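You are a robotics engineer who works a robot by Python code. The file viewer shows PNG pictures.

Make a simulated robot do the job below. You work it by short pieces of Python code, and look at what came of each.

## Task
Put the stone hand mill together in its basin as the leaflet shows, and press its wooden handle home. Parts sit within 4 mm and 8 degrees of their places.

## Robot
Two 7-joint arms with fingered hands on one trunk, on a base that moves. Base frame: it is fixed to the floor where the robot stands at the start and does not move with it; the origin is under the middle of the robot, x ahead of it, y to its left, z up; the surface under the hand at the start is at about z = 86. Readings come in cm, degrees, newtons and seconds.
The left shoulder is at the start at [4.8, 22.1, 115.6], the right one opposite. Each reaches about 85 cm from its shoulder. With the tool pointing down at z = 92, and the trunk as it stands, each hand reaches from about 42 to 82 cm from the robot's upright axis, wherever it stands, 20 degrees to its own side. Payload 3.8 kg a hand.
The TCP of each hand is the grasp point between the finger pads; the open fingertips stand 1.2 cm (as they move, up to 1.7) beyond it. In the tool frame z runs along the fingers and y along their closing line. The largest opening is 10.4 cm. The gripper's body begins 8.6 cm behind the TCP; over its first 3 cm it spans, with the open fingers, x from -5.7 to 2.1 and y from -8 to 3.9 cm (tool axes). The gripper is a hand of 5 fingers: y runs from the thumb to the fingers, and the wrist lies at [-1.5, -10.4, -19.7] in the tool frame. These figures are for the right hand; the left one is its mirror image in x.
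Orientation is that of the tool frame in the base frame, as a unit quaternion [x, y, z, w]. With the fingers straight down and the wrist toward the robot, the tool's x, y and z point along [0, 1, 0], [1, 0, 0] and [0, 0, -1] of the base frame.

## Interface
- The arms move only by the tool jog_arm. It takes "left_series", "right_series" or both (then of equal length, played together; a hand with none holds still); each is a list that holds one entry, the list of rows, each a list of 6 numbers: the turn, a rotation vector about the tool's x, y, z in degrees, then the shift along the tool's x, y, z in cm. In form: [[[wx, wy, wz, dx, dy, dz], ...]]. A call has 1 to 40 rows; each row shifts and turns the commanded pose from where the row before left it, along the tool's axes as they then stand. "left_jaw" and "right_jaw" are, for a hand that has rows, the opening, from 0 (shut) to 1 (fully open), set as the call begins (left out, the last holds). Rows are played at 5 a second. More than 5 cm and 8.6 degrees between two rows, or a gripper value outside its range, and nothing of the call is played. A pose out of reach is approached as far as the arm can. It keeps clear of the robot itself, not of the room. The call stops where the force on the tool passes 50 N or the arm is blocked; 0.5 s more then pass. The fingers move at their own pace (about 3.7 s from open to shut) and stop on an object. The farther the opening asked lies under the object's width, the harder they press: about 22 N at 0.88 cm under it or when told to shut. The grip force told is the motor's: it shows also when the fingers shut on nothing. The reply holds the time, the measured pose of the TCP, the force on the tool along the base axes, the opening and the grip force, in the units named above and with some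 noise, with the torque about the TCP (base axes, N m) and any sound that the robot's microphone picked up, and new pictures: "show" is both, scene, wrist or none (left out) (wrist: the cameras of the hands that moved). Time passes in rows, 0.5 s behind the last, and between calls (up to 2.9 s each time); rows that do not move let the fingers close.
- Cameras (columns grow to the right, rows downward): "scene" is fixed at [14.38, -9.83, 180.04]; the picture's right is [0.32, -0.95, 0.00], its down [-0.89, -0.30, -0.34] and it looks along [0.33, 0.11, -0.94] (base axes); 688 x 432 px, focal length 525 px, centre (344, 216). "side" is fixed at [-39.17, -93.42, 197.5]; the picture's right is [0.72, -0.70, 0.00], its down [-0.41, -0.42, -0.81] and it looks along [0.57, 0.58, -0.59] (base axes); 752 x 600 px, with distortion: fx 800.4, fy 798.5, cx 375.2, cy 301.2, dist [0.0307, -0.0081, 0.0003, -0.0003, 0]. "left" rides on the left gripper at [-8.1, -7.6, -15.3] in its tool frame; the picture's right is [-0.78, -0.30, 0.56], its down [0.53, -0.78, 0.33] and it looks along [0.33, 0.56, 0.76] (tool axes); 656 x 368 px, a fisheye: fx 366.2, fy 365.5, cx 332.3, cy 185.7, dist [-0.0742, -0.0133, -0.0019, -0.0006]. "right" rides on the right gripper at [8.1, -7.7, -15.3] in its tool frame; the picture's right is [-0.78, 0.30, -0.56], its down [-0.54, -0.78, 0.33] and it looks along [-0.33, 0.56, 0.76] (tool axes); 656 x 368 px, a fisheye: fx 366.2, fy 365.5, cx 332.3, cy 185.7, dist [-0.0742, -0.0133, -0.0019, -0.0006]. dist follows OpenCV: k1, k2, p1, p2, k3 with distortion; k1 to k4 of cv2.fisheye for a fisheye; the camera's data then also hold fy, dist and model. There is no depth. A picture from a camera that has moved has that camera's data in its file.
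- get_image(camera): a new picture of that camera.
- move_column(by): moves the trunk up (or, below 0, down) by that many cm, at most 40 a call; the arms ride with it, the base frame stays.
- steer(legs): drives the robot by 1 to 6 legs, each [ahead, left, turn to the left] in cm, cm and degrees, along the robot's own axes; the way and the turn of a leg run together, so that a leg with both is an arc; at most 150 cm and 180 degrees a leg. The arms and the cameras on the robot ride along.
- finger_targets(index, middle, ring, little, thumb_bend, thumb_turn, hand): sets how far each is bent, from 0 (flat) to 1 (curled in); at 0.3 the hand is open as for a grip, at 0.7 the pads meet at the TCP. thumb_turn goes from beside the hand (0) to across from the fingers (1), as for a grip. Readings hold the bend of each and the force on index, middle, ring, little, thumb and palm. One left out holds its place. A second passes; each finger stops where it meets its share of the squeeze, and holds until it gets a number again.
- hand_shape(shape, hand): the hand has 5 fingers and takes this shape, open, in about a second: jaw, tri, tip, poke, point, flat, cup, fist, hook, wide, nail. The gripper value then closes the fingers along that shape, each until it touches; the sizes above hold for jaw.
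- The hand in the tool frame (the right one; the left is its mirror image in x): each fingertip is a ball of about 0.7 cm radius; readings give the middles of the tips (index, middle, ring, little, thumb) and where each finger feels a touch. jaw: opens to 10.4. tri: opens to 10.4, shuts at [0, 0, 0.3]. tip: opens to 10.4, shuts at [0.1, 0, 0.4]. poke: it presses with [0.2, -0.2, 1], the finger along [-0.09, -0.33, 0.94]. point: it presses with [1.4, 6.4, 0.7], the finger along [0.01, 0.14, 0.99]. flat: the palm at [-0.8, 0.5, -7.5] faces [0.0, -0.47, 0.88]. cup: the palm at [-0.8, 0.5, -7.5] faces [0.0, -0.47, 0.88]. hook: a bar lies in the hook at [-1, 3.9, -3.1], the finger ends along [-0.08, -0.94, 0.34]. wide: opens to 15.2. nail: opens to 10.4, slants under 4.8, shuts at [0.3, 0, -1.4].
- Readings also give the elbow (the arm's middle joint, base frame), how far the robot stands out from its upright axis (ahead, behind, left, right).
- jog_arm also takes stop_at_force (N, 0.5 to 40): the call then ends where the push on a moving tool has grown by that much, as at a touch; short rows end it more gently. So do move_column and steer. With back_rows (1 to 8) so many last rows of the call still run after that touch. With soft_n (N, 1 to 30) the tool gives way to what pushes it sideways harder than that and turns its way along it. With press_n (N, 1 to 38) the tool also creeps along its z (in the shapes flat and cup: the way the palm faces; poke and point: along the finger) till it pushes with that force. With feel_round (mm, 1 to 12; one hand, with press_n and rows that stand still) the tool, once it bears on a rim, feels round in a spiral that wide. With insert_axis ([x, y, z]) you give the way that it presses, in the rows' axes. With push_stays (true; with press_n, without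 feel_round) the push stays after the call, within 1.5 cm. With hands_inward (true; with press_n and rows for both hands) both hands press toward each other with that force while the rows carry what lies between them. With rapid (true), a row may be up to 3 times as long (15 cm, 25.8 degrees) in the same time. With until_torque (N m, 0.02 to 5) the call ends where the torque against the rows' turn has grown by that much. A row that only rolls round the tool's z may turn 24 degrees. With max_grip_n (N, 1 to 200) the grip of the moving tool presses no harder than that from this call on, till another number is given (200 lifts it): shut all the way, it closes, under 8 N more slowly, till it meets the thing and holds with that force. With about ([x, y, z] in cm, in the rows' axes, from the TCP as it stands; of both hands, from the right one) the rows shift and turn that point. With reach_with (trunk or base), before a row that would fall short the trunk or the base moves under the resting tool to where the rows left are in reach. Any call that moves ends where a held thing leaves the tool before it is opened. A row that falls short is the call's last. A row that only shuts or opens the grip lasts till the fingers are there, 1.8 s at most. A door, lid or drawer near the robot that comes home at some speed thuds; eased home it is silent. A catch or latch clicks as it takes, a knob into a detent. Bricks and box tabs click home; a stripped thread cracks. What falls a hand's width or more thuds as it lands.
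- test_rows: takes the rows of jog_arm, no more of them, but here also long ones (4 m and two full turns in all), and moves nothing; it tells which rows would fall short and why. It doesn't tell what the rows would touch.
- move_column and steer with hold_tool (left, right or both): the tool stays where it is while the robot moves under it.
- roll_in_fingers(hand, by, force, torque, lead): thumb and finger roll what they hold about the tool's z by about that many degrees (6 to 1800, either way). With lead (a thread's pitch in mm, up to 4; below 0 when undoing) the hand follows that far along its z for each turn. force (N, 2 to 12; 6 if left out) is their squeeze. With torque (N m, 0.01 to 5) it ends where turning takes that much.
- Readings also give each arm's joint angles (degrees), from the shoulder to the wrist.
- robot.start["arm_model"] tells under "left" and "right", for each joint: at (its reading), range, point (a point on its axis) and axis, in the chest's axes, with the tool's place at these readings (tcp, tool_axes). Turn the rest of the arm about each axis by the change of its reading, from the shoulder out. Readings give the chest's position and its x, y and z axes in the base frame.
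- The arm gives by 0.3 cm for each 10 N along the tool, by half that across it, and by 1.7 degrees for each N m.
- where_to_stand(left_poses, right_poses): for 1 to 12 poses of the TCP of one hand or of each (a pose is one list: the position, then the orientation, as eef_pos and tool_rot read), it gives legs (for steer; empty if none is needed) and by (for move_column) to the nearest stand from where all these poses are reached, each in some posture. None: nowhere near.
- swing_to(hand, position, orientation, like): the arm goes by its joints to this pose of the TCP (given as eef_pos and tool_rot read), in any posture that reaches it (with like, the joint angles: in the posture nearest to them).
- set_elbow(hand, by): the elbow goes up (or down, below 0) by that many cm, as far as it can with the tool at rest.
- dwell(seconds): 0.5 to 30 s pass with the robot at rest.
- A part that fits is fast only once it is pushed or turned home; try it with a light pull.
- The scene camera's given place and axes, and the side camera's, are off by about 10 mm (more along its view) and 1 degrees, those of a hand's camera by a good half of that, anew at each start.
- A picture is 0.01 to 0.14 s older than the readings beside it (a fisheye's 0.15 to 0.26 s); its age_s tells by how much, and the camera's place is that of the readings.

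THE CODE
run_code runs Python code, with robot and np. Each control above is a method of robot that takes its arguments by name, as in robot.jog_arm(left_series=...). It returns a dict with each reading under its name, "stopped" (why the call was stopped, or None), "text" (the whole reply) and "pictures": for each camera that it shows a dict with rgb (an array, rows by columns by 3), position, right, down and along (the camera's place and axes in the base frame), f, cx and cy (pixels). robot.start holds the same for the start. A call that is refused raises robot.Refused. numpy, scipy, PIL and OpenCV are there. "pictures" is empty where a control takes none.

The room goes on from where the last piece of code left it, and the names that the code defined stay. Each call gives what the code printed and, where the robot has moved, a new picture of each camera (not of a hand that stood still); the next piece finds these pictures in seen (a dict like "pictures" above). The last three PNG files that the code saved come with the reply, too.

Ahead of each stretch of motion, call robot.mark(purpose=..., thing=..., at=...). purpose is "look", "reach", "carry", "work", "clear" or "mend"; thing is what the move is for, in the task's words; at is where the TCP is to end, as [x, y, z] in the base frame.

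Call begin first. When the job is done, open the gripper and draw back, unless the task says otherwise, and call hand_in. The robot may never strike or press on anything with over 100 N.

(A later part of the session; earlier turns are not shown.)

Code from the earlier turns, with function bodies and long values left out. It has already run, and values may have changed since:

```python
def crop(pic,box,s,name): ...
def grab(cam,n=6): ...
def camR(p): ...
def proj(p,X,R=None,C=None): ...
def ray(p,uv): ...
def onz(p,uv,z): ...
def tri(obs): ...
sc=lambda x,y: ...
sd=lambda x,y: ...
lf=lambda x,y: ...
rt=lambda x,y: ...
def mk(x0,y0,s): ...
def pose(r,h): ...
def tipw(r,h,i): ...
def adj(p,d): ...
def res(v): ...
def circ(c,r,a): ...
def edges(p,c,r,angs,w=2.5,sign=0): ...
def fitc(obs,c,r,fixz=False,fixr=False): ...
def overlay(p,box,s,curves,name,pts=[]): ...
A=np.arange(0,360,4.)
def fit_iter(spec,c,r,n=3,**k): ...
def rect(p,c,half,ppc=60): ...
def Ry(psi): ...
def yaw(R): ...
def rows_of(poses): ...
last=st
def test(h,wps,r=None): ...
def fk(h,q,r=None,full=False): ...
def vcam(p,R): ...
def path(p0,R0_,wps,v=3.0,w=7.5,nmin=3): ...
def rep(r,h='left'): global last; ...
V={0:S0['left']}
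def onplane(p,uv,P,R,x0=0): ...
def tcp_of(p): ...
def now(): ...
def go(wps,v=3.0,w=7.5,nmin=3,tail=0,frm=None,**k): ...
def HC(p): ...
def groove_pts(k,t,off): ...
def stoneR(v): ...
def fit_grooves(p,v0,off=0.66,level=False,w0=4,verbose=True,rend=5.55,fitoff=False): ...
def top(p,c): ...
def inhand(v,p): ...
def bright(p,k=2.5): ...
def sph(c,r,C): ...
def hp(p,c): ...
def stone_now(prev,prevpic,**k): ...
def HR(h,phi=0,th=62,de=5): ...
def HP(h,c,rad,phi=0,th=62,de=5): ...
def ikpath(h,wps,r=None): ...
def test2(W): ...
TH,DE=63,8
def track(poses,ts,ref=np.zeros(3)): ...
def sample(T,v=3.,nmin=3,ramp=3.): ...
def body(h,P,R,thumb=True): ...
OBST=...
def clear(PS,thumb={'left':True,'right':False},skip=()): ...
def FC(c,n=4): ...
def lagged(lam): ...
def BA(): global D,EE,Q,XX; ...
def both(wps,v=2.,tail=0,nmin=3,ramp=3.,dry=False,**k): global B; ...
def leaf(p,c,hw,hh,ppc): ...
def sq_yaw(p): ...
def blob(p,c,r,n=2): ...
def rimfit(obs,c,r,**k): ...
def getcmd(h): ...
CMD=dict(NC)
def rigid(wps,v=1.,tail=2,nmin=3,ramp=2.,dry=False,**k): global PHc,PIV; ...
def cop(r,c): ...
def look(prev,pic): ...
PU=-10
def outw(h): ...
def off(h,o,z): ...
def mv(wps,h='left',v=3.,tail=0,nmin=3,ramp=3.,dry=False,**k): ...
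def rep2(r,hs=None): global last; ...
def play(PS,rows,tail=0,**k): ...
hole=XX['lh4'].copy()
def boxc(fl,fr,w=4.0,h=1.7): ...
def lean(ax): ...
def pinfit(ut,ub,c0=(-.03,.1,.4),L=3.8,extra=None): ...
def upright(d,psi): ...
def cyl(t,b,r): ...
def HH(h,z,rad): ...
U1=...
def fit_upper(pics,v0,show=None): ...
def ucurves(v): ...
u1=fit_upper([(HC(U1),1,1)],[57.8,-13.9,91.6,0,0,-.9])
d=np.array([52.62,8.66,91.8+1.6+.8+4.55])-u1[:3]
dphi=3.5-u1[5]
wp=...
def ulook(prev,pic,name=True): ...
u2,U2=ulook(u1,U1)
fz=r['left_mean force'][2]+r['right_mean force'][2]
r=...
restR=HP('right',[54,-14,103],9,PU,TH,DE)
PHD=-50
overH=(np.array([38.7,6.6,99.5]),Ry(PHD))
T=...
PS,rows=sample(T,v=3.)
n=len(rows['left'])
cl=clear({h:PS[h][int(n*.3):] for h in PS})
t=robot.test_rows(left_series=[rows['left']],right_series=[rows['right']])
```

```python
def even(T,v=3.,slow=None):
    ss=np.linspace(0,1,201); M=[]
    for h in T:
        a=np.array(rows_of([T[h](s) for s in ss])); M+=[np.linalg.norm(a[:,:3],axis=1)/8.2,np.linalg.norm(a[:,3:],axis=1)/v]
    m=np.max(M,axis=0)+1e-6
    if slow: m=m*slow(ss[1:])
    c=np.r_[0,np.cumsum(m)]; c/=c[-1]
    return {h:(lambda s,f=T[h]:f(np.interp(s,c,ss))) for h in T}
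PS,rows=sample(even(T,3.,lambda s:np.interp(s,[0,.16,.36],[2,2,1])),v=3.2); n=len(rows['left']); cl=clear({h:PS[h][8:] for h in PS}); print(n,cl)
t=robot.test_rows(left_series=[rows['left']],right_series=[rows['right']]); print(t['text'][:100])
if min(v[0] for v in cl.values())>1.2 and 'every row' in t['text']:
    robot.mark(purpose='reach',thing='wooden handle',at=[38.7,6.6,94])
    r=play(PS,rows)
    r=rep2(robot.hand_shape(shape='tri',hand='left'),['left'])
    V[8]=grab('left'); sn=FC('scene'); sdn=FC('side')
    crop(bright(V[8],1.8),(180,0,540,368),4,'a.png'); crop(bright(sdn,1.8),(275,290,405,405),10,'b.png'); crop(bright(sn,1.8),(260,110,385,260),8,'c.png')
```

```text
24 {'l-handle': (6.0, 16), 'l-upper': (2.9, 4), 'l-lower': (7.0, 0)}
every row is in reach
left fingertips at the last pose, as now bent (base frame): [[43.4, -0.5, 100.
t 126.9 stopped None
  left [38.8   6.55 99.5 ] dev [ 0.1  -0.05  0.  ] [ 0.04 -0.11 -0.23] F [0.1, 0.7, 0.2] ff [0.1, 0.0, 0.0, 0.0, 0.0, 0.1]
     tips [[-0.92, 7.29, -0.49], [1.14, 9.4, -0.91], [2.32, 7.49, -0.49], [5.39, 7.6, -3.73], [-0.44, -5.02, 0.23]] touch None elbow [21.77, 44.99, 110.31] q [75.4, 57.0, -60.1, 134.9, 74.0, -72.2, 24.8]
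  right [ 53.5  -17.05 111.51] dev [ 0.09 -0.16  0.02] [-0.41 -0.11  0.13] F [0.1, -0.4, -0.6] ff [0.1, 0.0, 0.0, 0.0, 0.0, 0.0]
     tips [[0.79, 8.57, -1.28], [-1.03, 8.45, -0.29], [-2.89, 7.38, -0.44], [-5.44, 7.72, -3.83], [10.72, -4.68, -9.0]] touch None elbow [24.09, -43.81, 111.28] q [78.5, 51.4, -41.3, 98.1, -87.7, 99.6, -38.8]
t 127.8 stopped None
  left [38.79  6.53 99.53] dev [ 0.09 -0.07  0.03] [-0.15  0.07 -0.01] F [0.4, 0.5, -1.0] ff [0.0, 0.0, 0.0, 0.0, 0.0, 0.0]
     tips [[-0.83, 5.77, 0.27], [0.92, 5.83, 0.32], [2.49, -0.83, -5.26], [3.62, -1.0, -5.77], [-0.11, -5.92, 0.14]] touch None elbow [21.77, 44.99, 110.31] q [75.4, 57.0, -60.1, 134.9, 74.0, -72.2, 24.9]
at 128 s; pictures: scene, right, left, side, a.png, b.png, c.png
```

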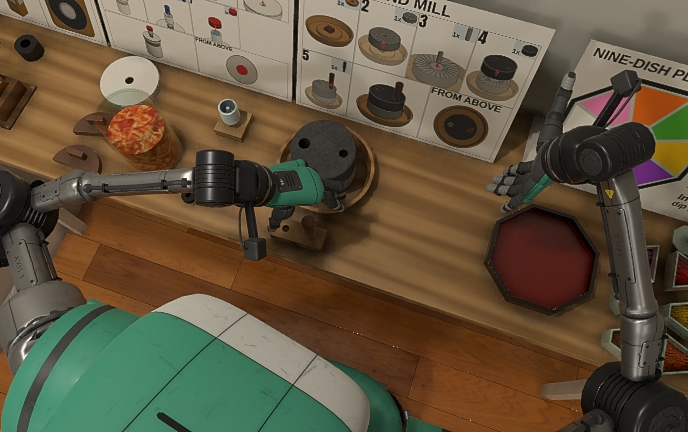

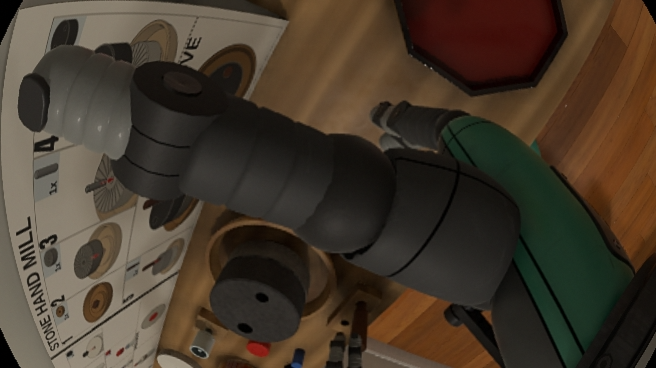

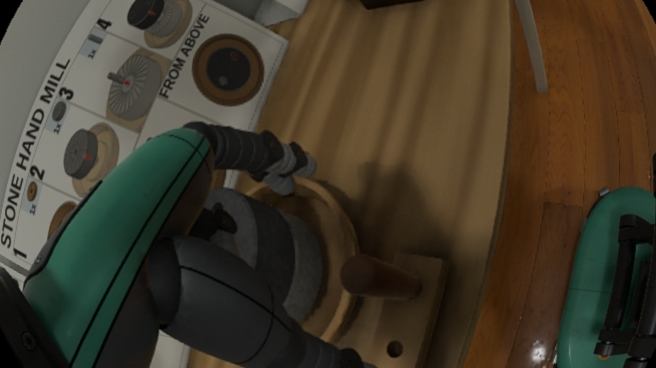

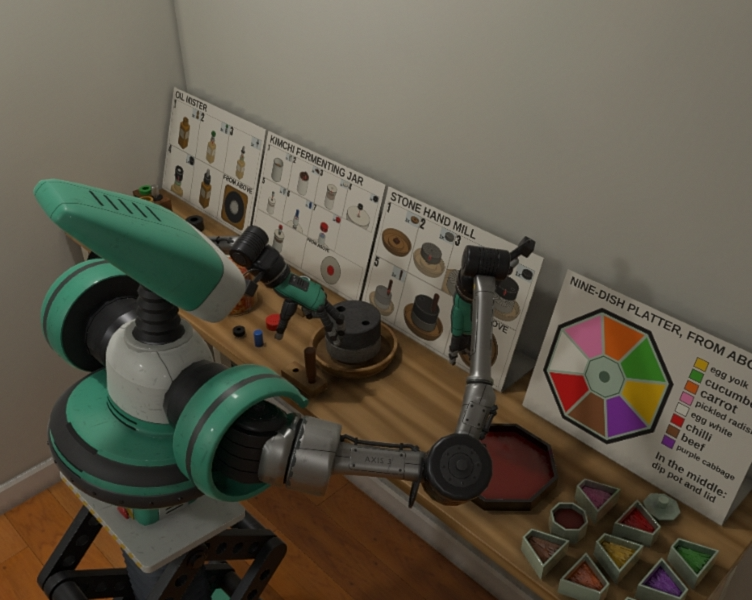

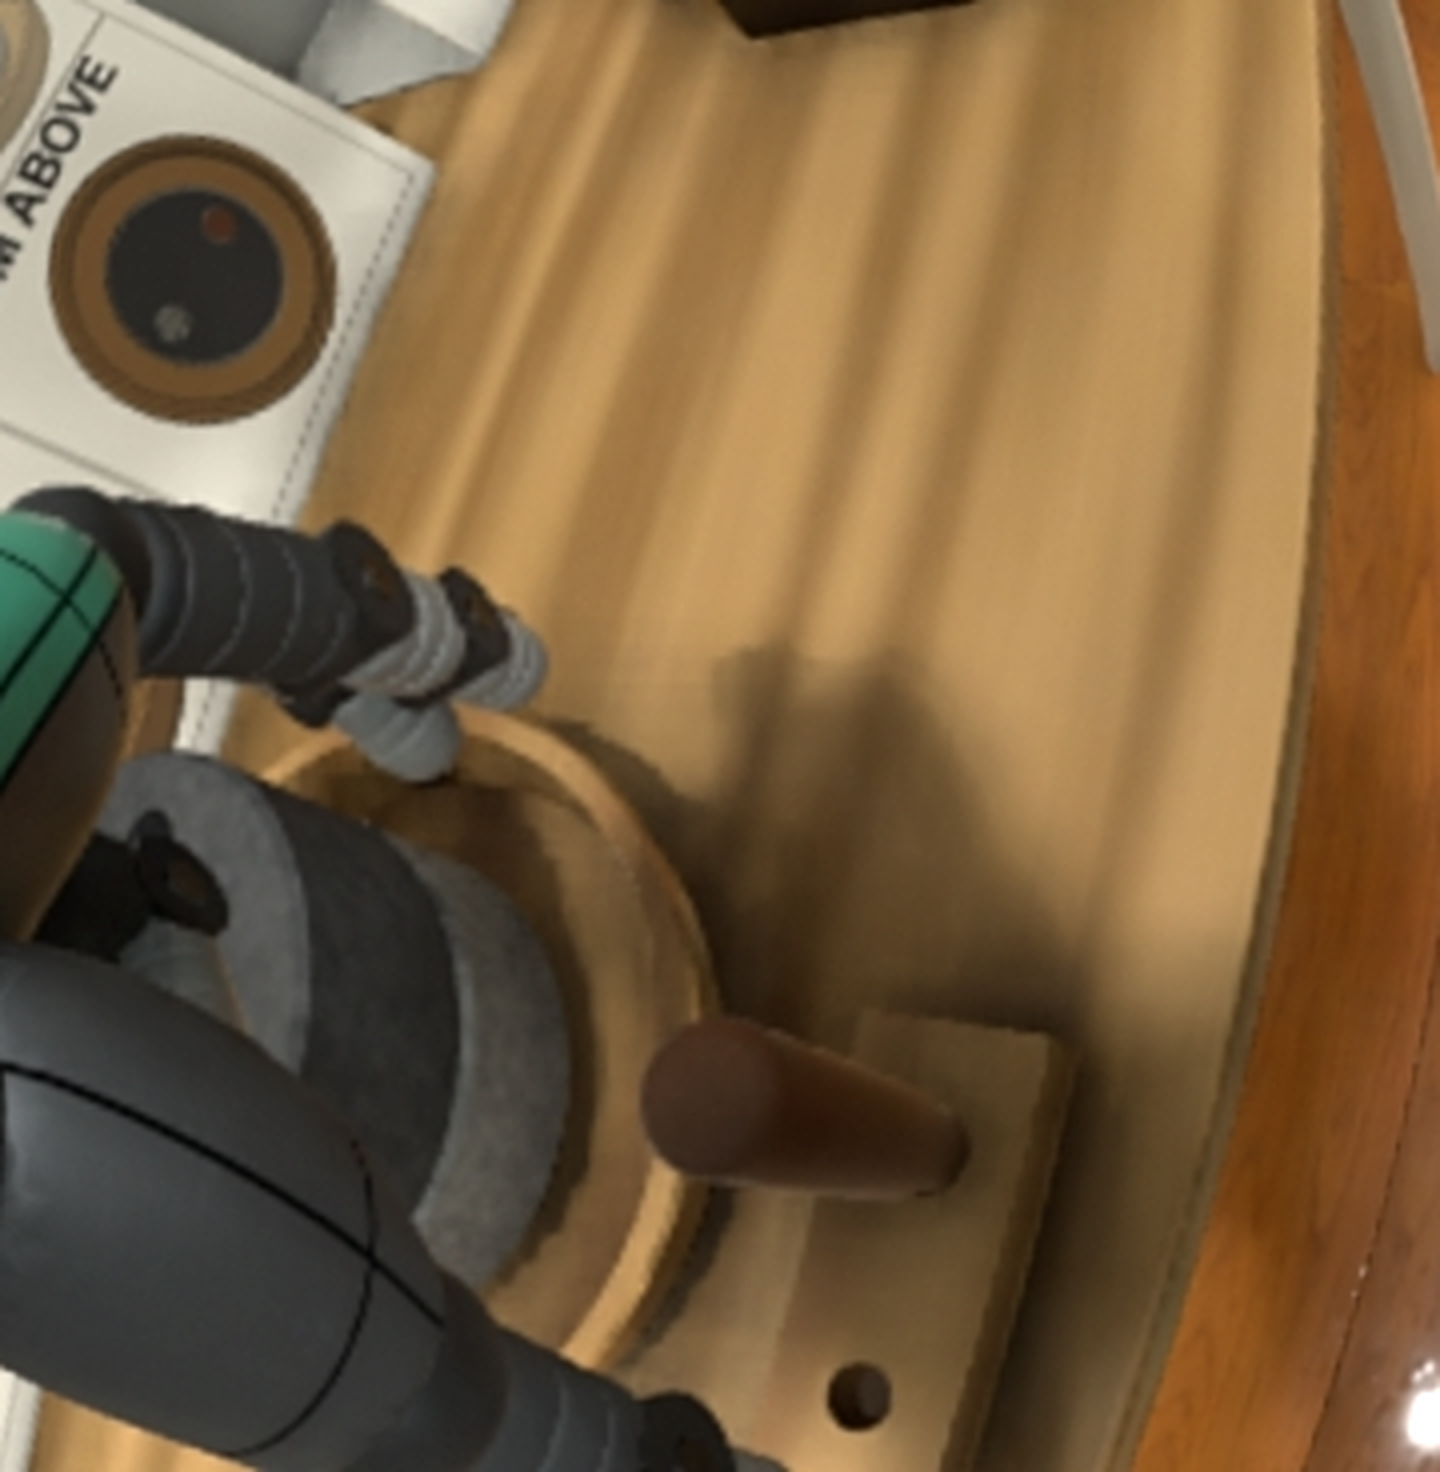

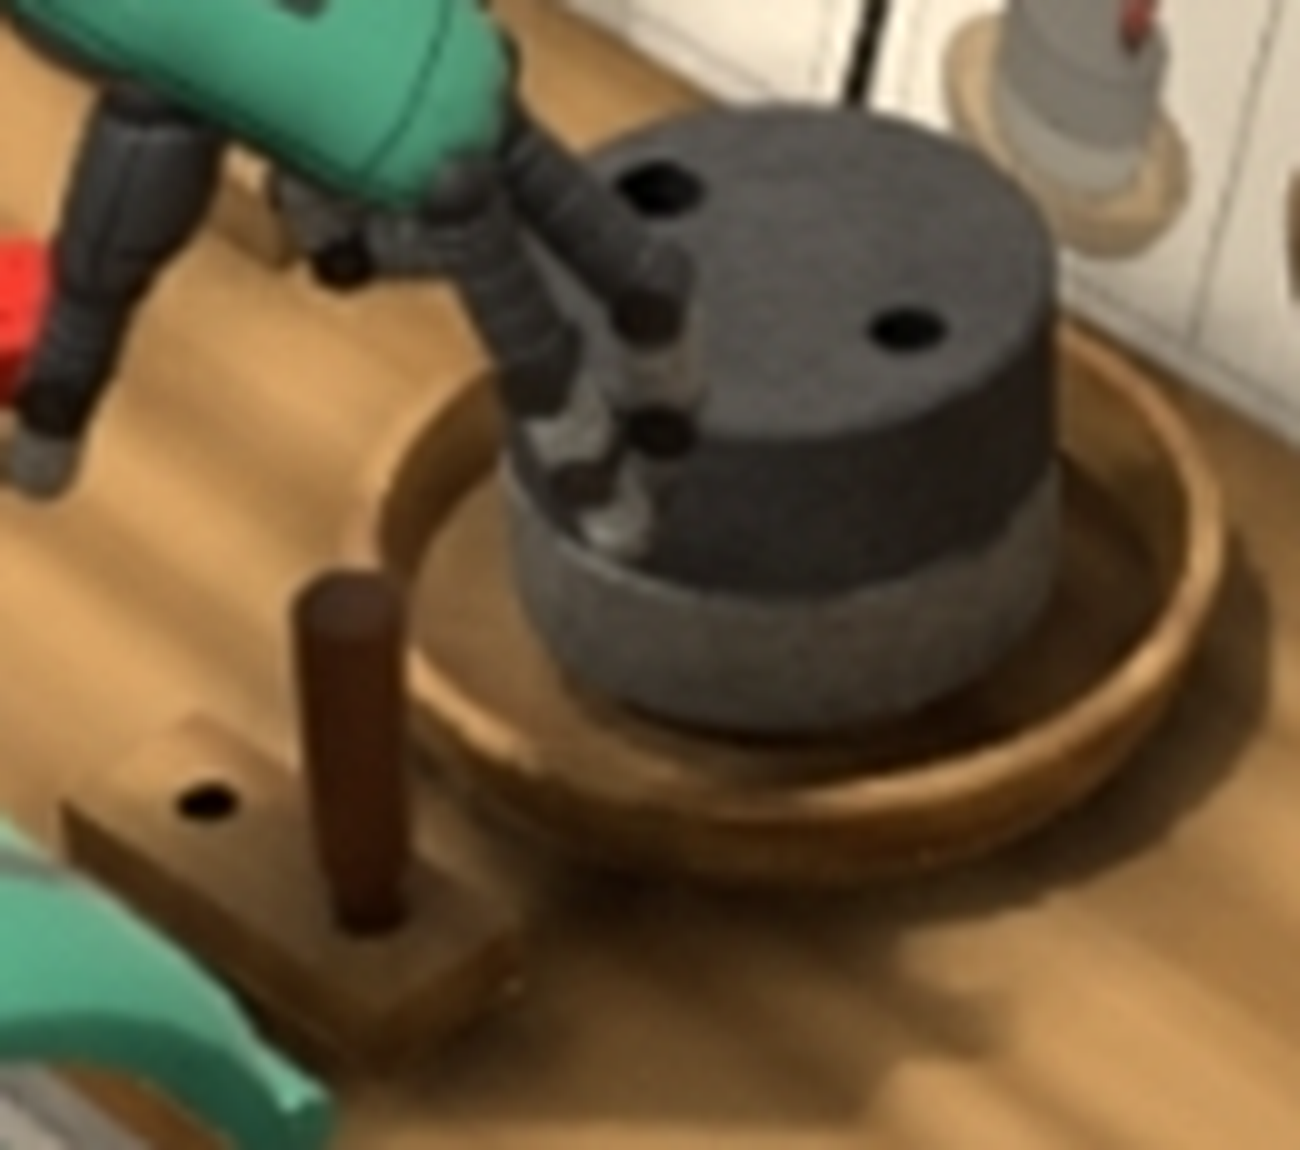

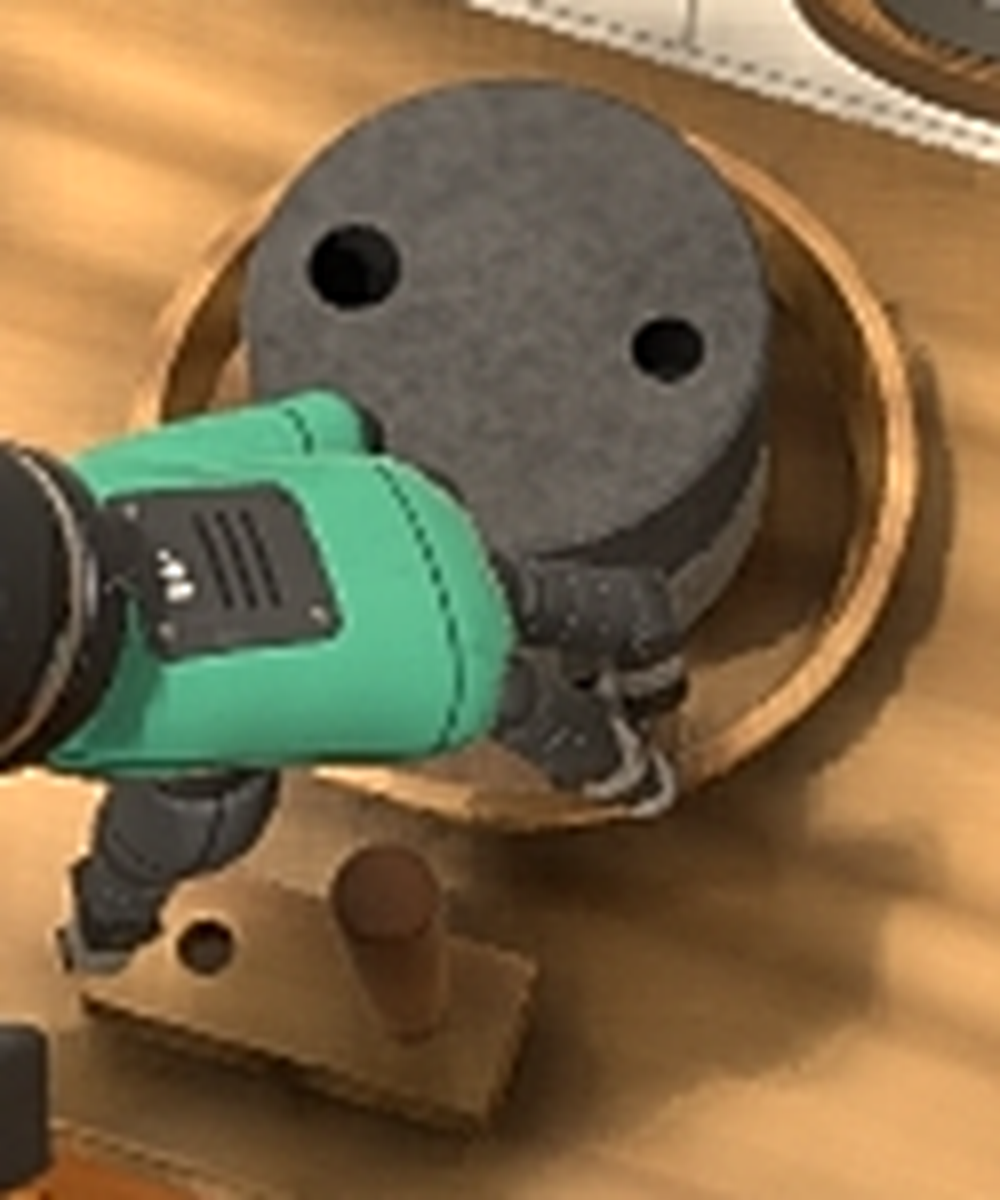

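```python
hl=HC(grab('left',4)); sn=FC('scene'); sdn=FC('side'); rn=FC('right')
crop(hl,(180,0,480,368),4,'a.png'); crop(sdn,(275,290,395,390),10,'b.png'); crop(sn,(260,110,400,250),8,'c.png')
X,e=tri([(hl,mk(180,0,4)(706,1095)),(sdn,mk(275,290,10)(348,603)),(sn,mk(260,110,8)(386,888))]); print(X,e, tcp_of(hl)[0])
```

```text
[38.75  6.4  96.2 ] [array([0.1, 0.3]), array([ 0.2, -0.2]), array([-0.1,  0.2])] [39.23  5.72 98.28]
at 128 s; pictures: a.png, b.png, c.png
```

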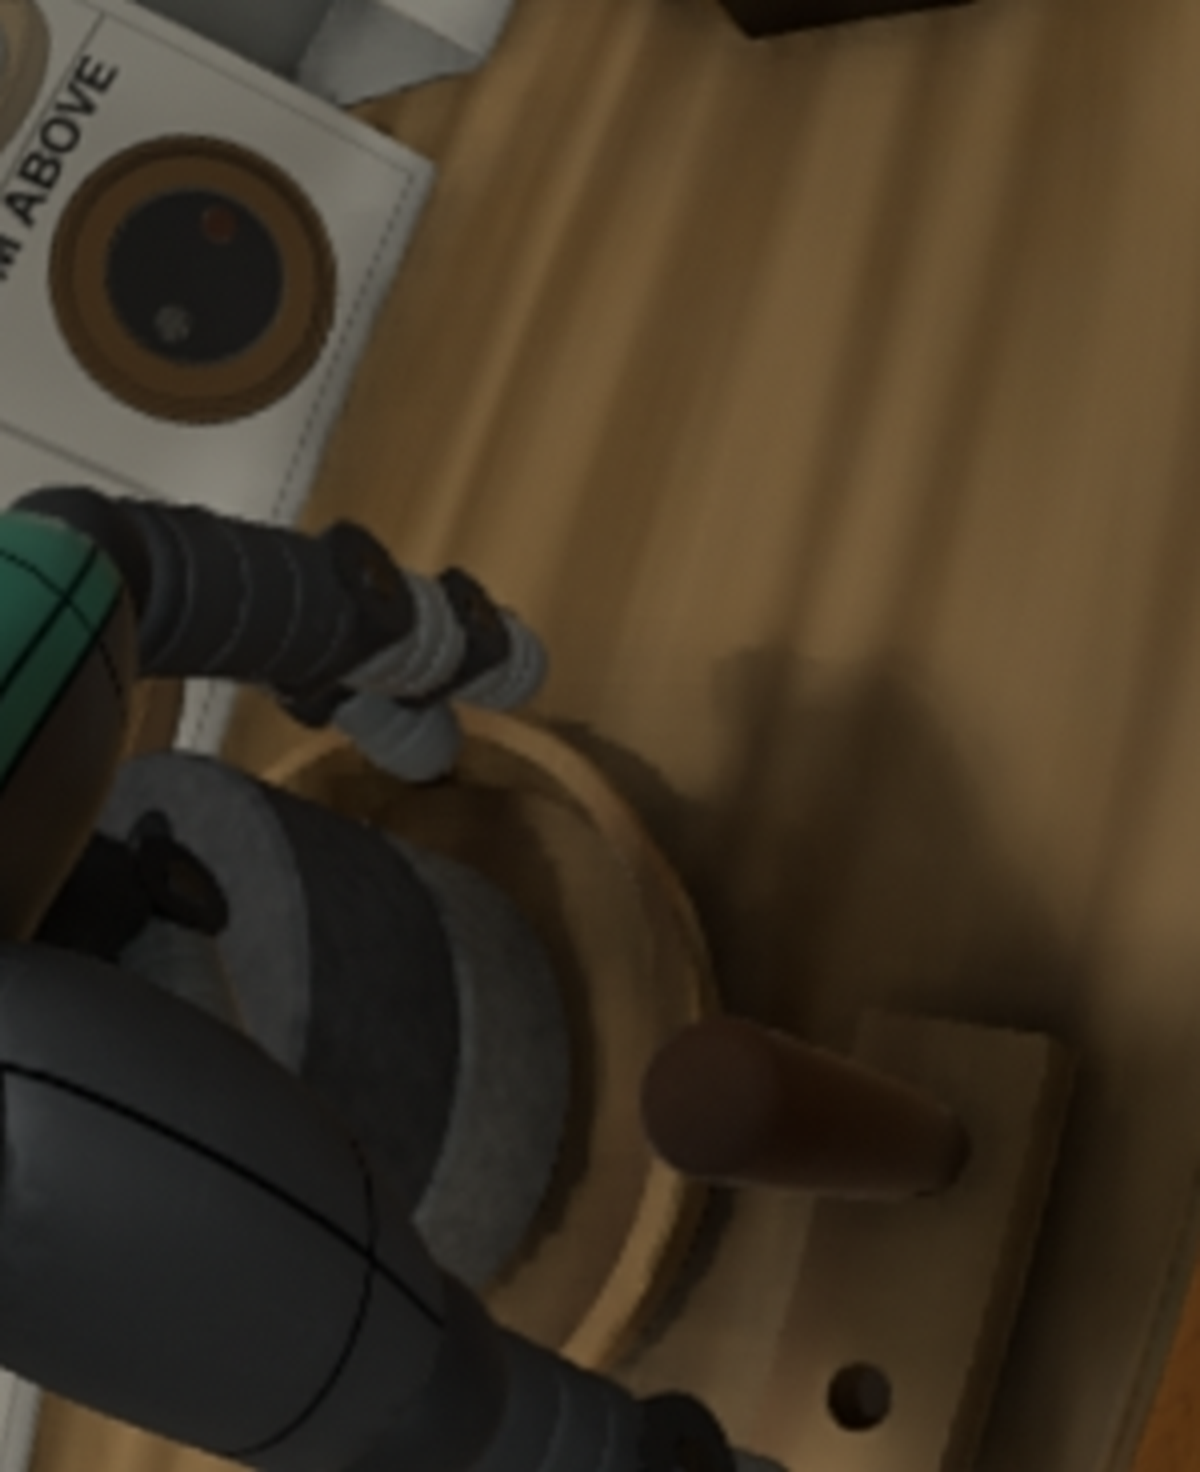

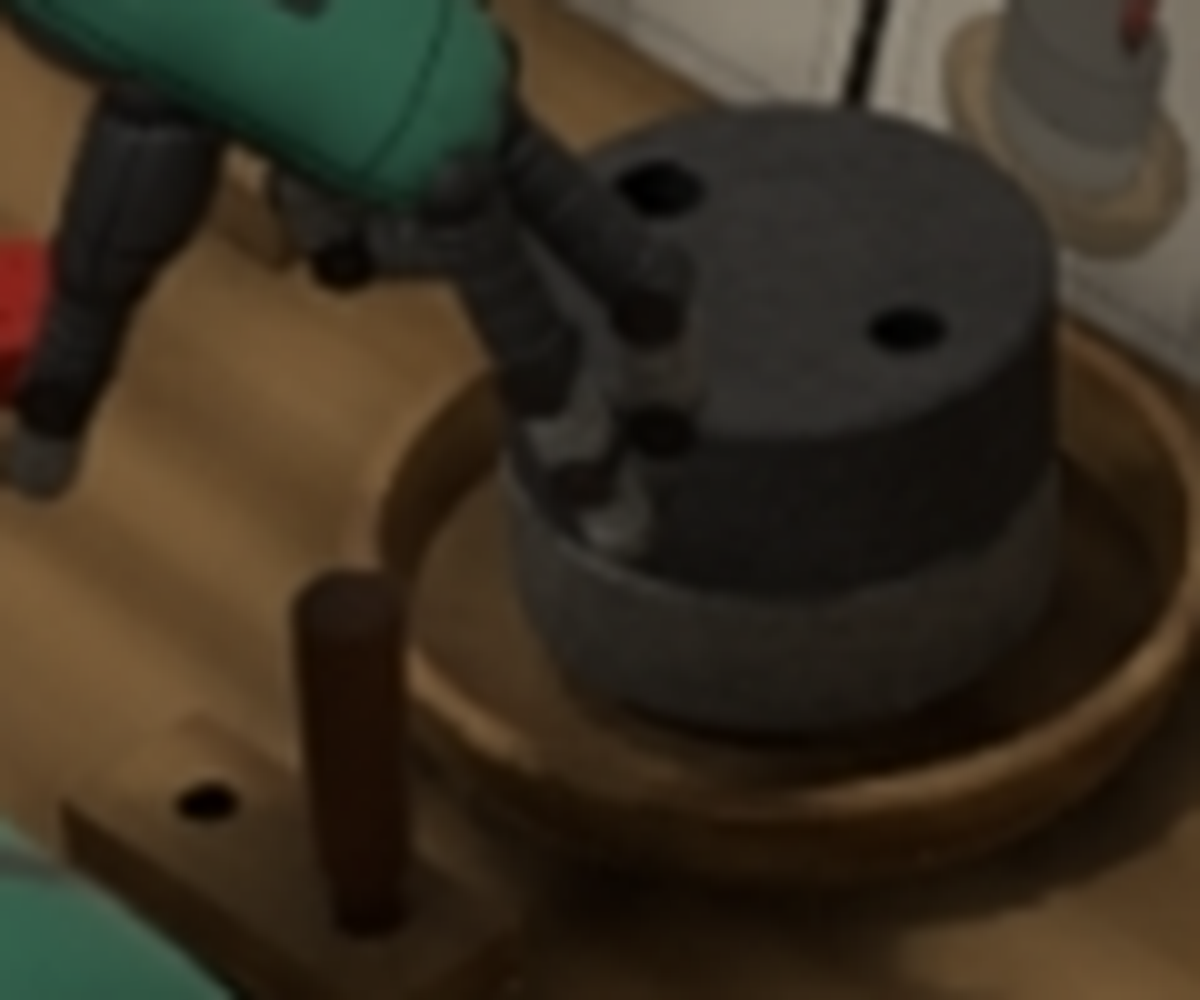

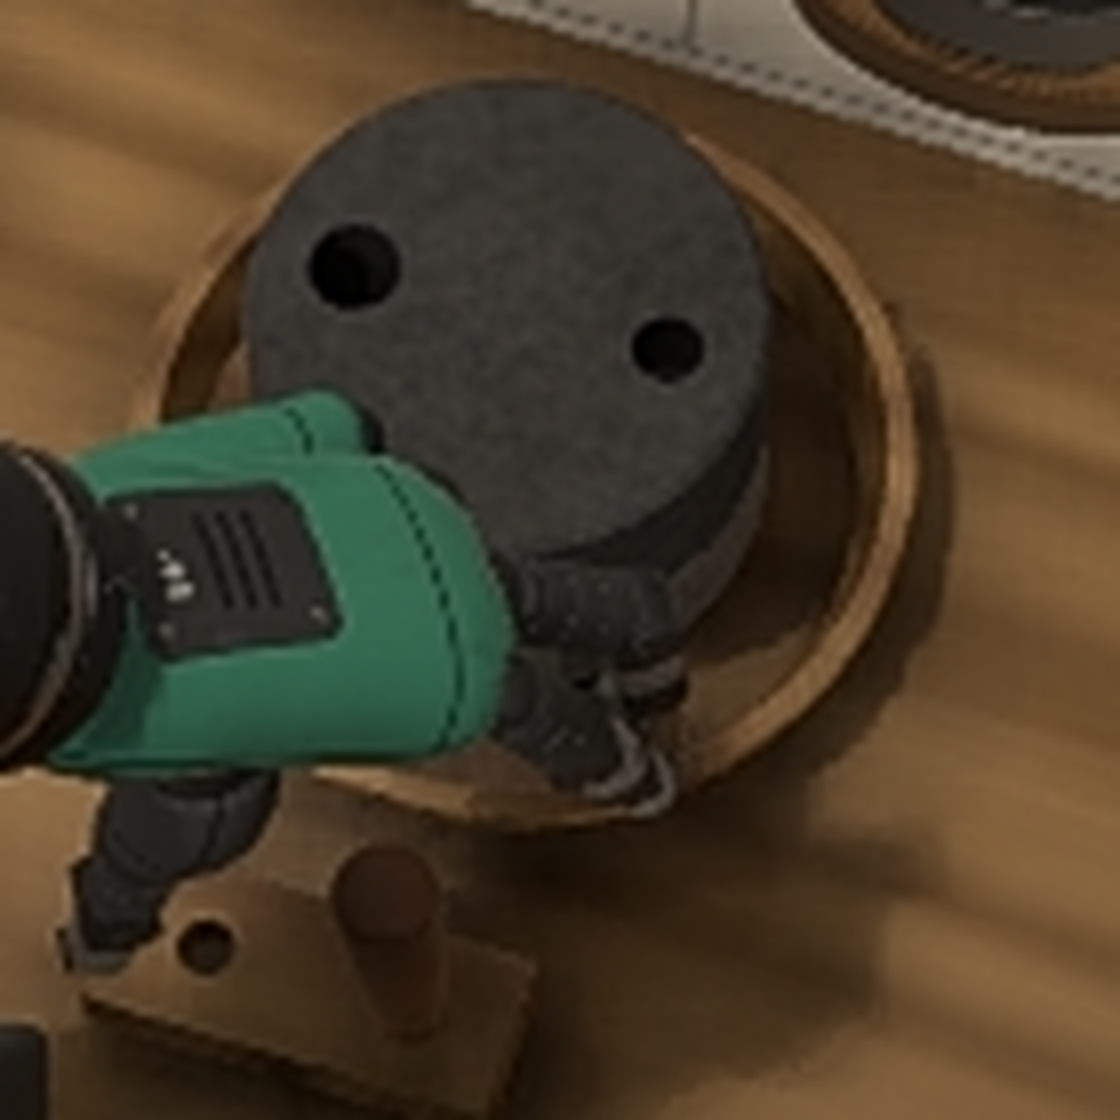

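```python
top=X.copy()
print(last['left_fingertips'], last['left_eef_pos'] if 'left_eef_pos' in last else last.keys())
sh=np.array([38.75,6.4,88.9])
cur=cyl(top,sh,1.15)+[circ([38.75,6.4,87.7],.8,np.arange(0,360,12))]
overlay(bright(hl,2),(320,230,450,330),10,cur,'a.png'); overlay(bright(sdn,2.5),(285,335,335,395),18,cur,'b.png'); overlay(bright(sn,2),(290,205,330,250),22,cur,'c.png')
raw=grab('left',1); print(tcp_of(raw)[0])
```

```text
[[-0.83, 5.77, 0.27], [0.92, 5.83, 0.32], [2.49, -0.83, -5.26], [3.62, -1.0, -5.77], [-0.11, -5.92, 0.14]] [38.79, 6.53, 99.53]
[38.78  6.49 99.48]
at 128 s; pictures: a.png, b.png, c.png
```

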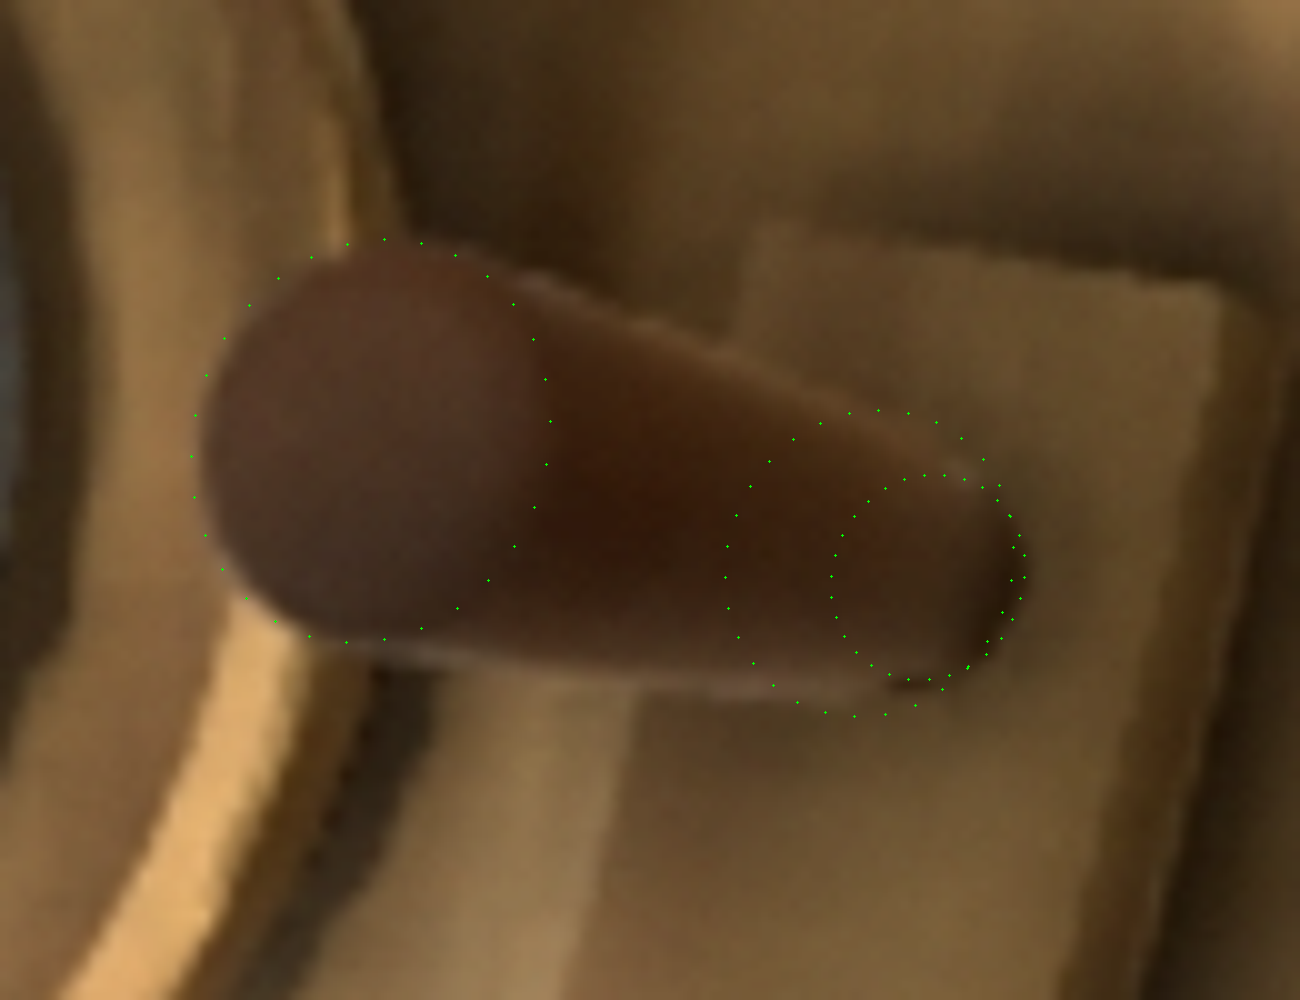

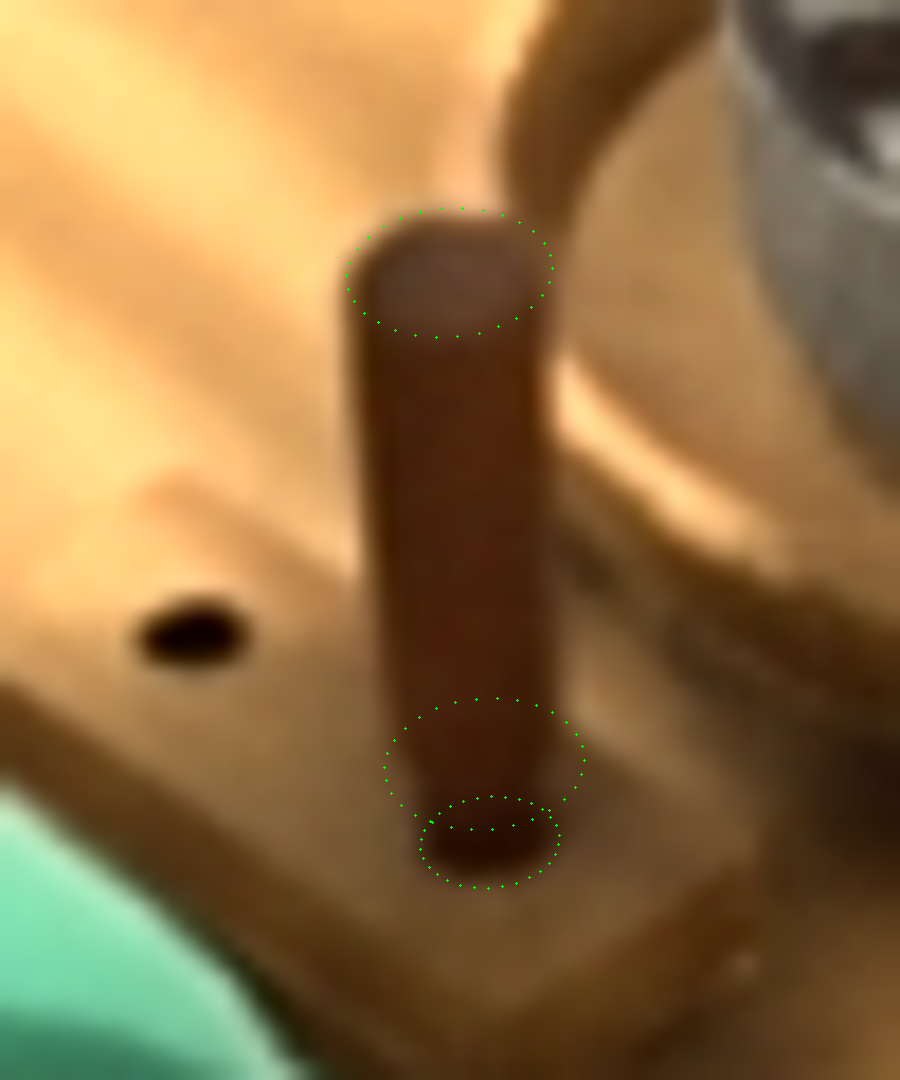

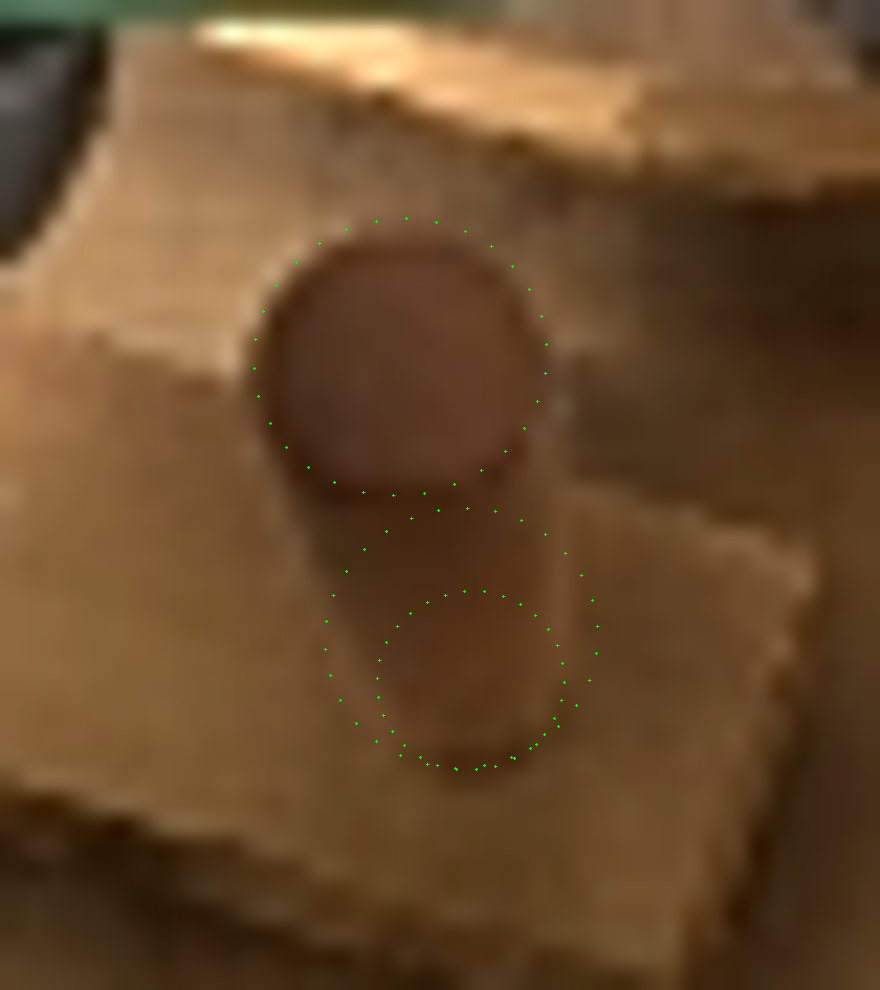

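```python
G=np.array([38.63,6.53,93.9])
robot.mark(purpose='reach',thing='wooden handle',at=G.tolist())
r=mv([(G,-50)],v=1.2,tail=1,left_jaw=0.36)
r=mv([(G,-50)],nmin=1,tail=3,left_jaw=0.0)
```

```text
t 129.8 stopped None
  left [38.82  6.62 93.94] dev [0.19 0.09 0.04] [-0.15  0.07 -0.01] F [0.3, -0.1, -0.3] ff [0.1, 0.0, 0.0, 0.0, 0.0, 0.0]
     tips [[-0.83, 2.57, 0.4], [0.89, 2.61, 0.36], [2.48, -0.72, -5.5], [3.64, -0.78, -6.2], [-0.01, -2.61, 0.27]] touch None elbow [20.49, 45.51, 108.43] q [68.3, 58.4, -64.5, 135.3, 65.0, -66.2, 24.3]
  width 3.52 grip 0.0
t 132.1 stopped None
  left [38.83  6.62 93.95] dev [0.2  0.09 0.05] [-0.15  0.07 -0.01] F [-0.18, -0.07, -0.03] ff [9.4, 9.3, 0.0, 0.1, 16.8, 0.0]
     tips [[-0.86, 1.52, 0.31], [0.91, 1.42, 0.42], [2.52, -0.61, -6.42], [3.67, -0.56, -7.02], [0.01, -1.56, 0.34]] touch [[-0.73, 1.08, 0.4], [0.51, 1.01, 0.35], None, None, [-0.09, -0.96, 0.31]] elbow [20.49, 45.51, 108.43] q [68.3, 58.4, -64.5, 135.3, 64.9, -66.2, 24.3]
  width 1.46 grip 20.0
at 132 s; pictures: scene, left, side
```

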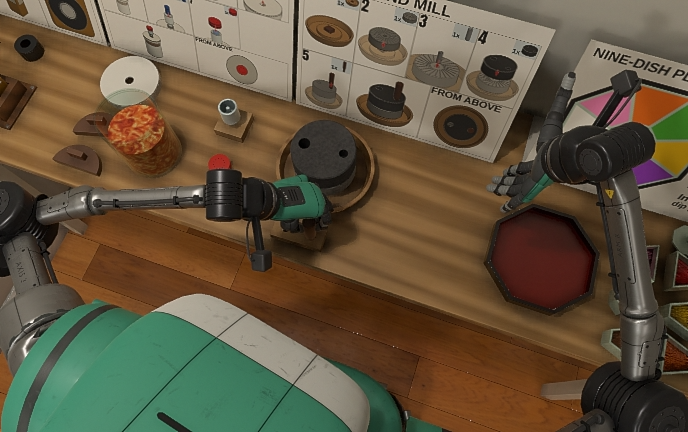

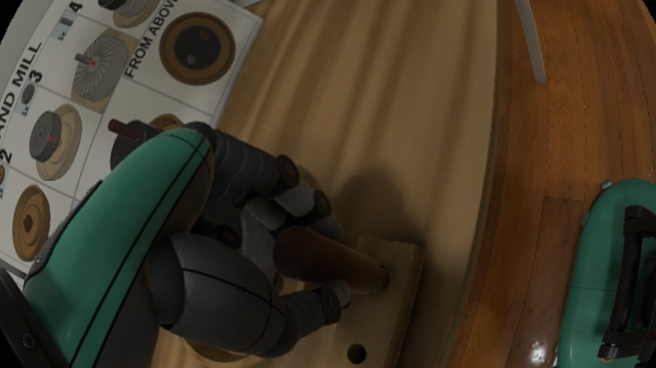

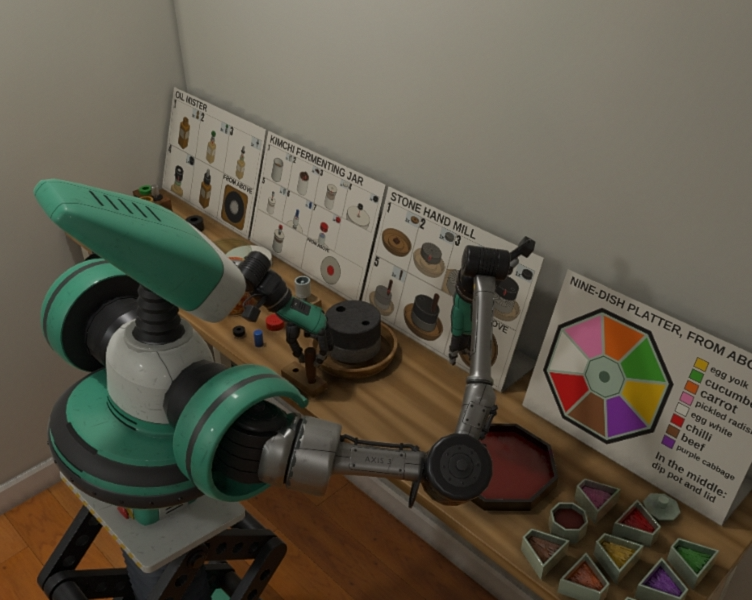

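```python
hl=HC(grab('left',4)); sdn=FC('side')
cur=[circ(top,1.12,np.arange(0,360,12)),circ(sh,.97,np.arange(0,360,12)),circ([38.75,6.4,87.7],.8,np.arange(0,360,12))]
overlay(bright(hl,2.5),(250,190,430,340),7,cur,'a.png'); overlay(bright(sdn,2.5),(275,325,345,400),15,cur,'b.png')
```

```text
at 132 s; pictures: a.png, b.png
```

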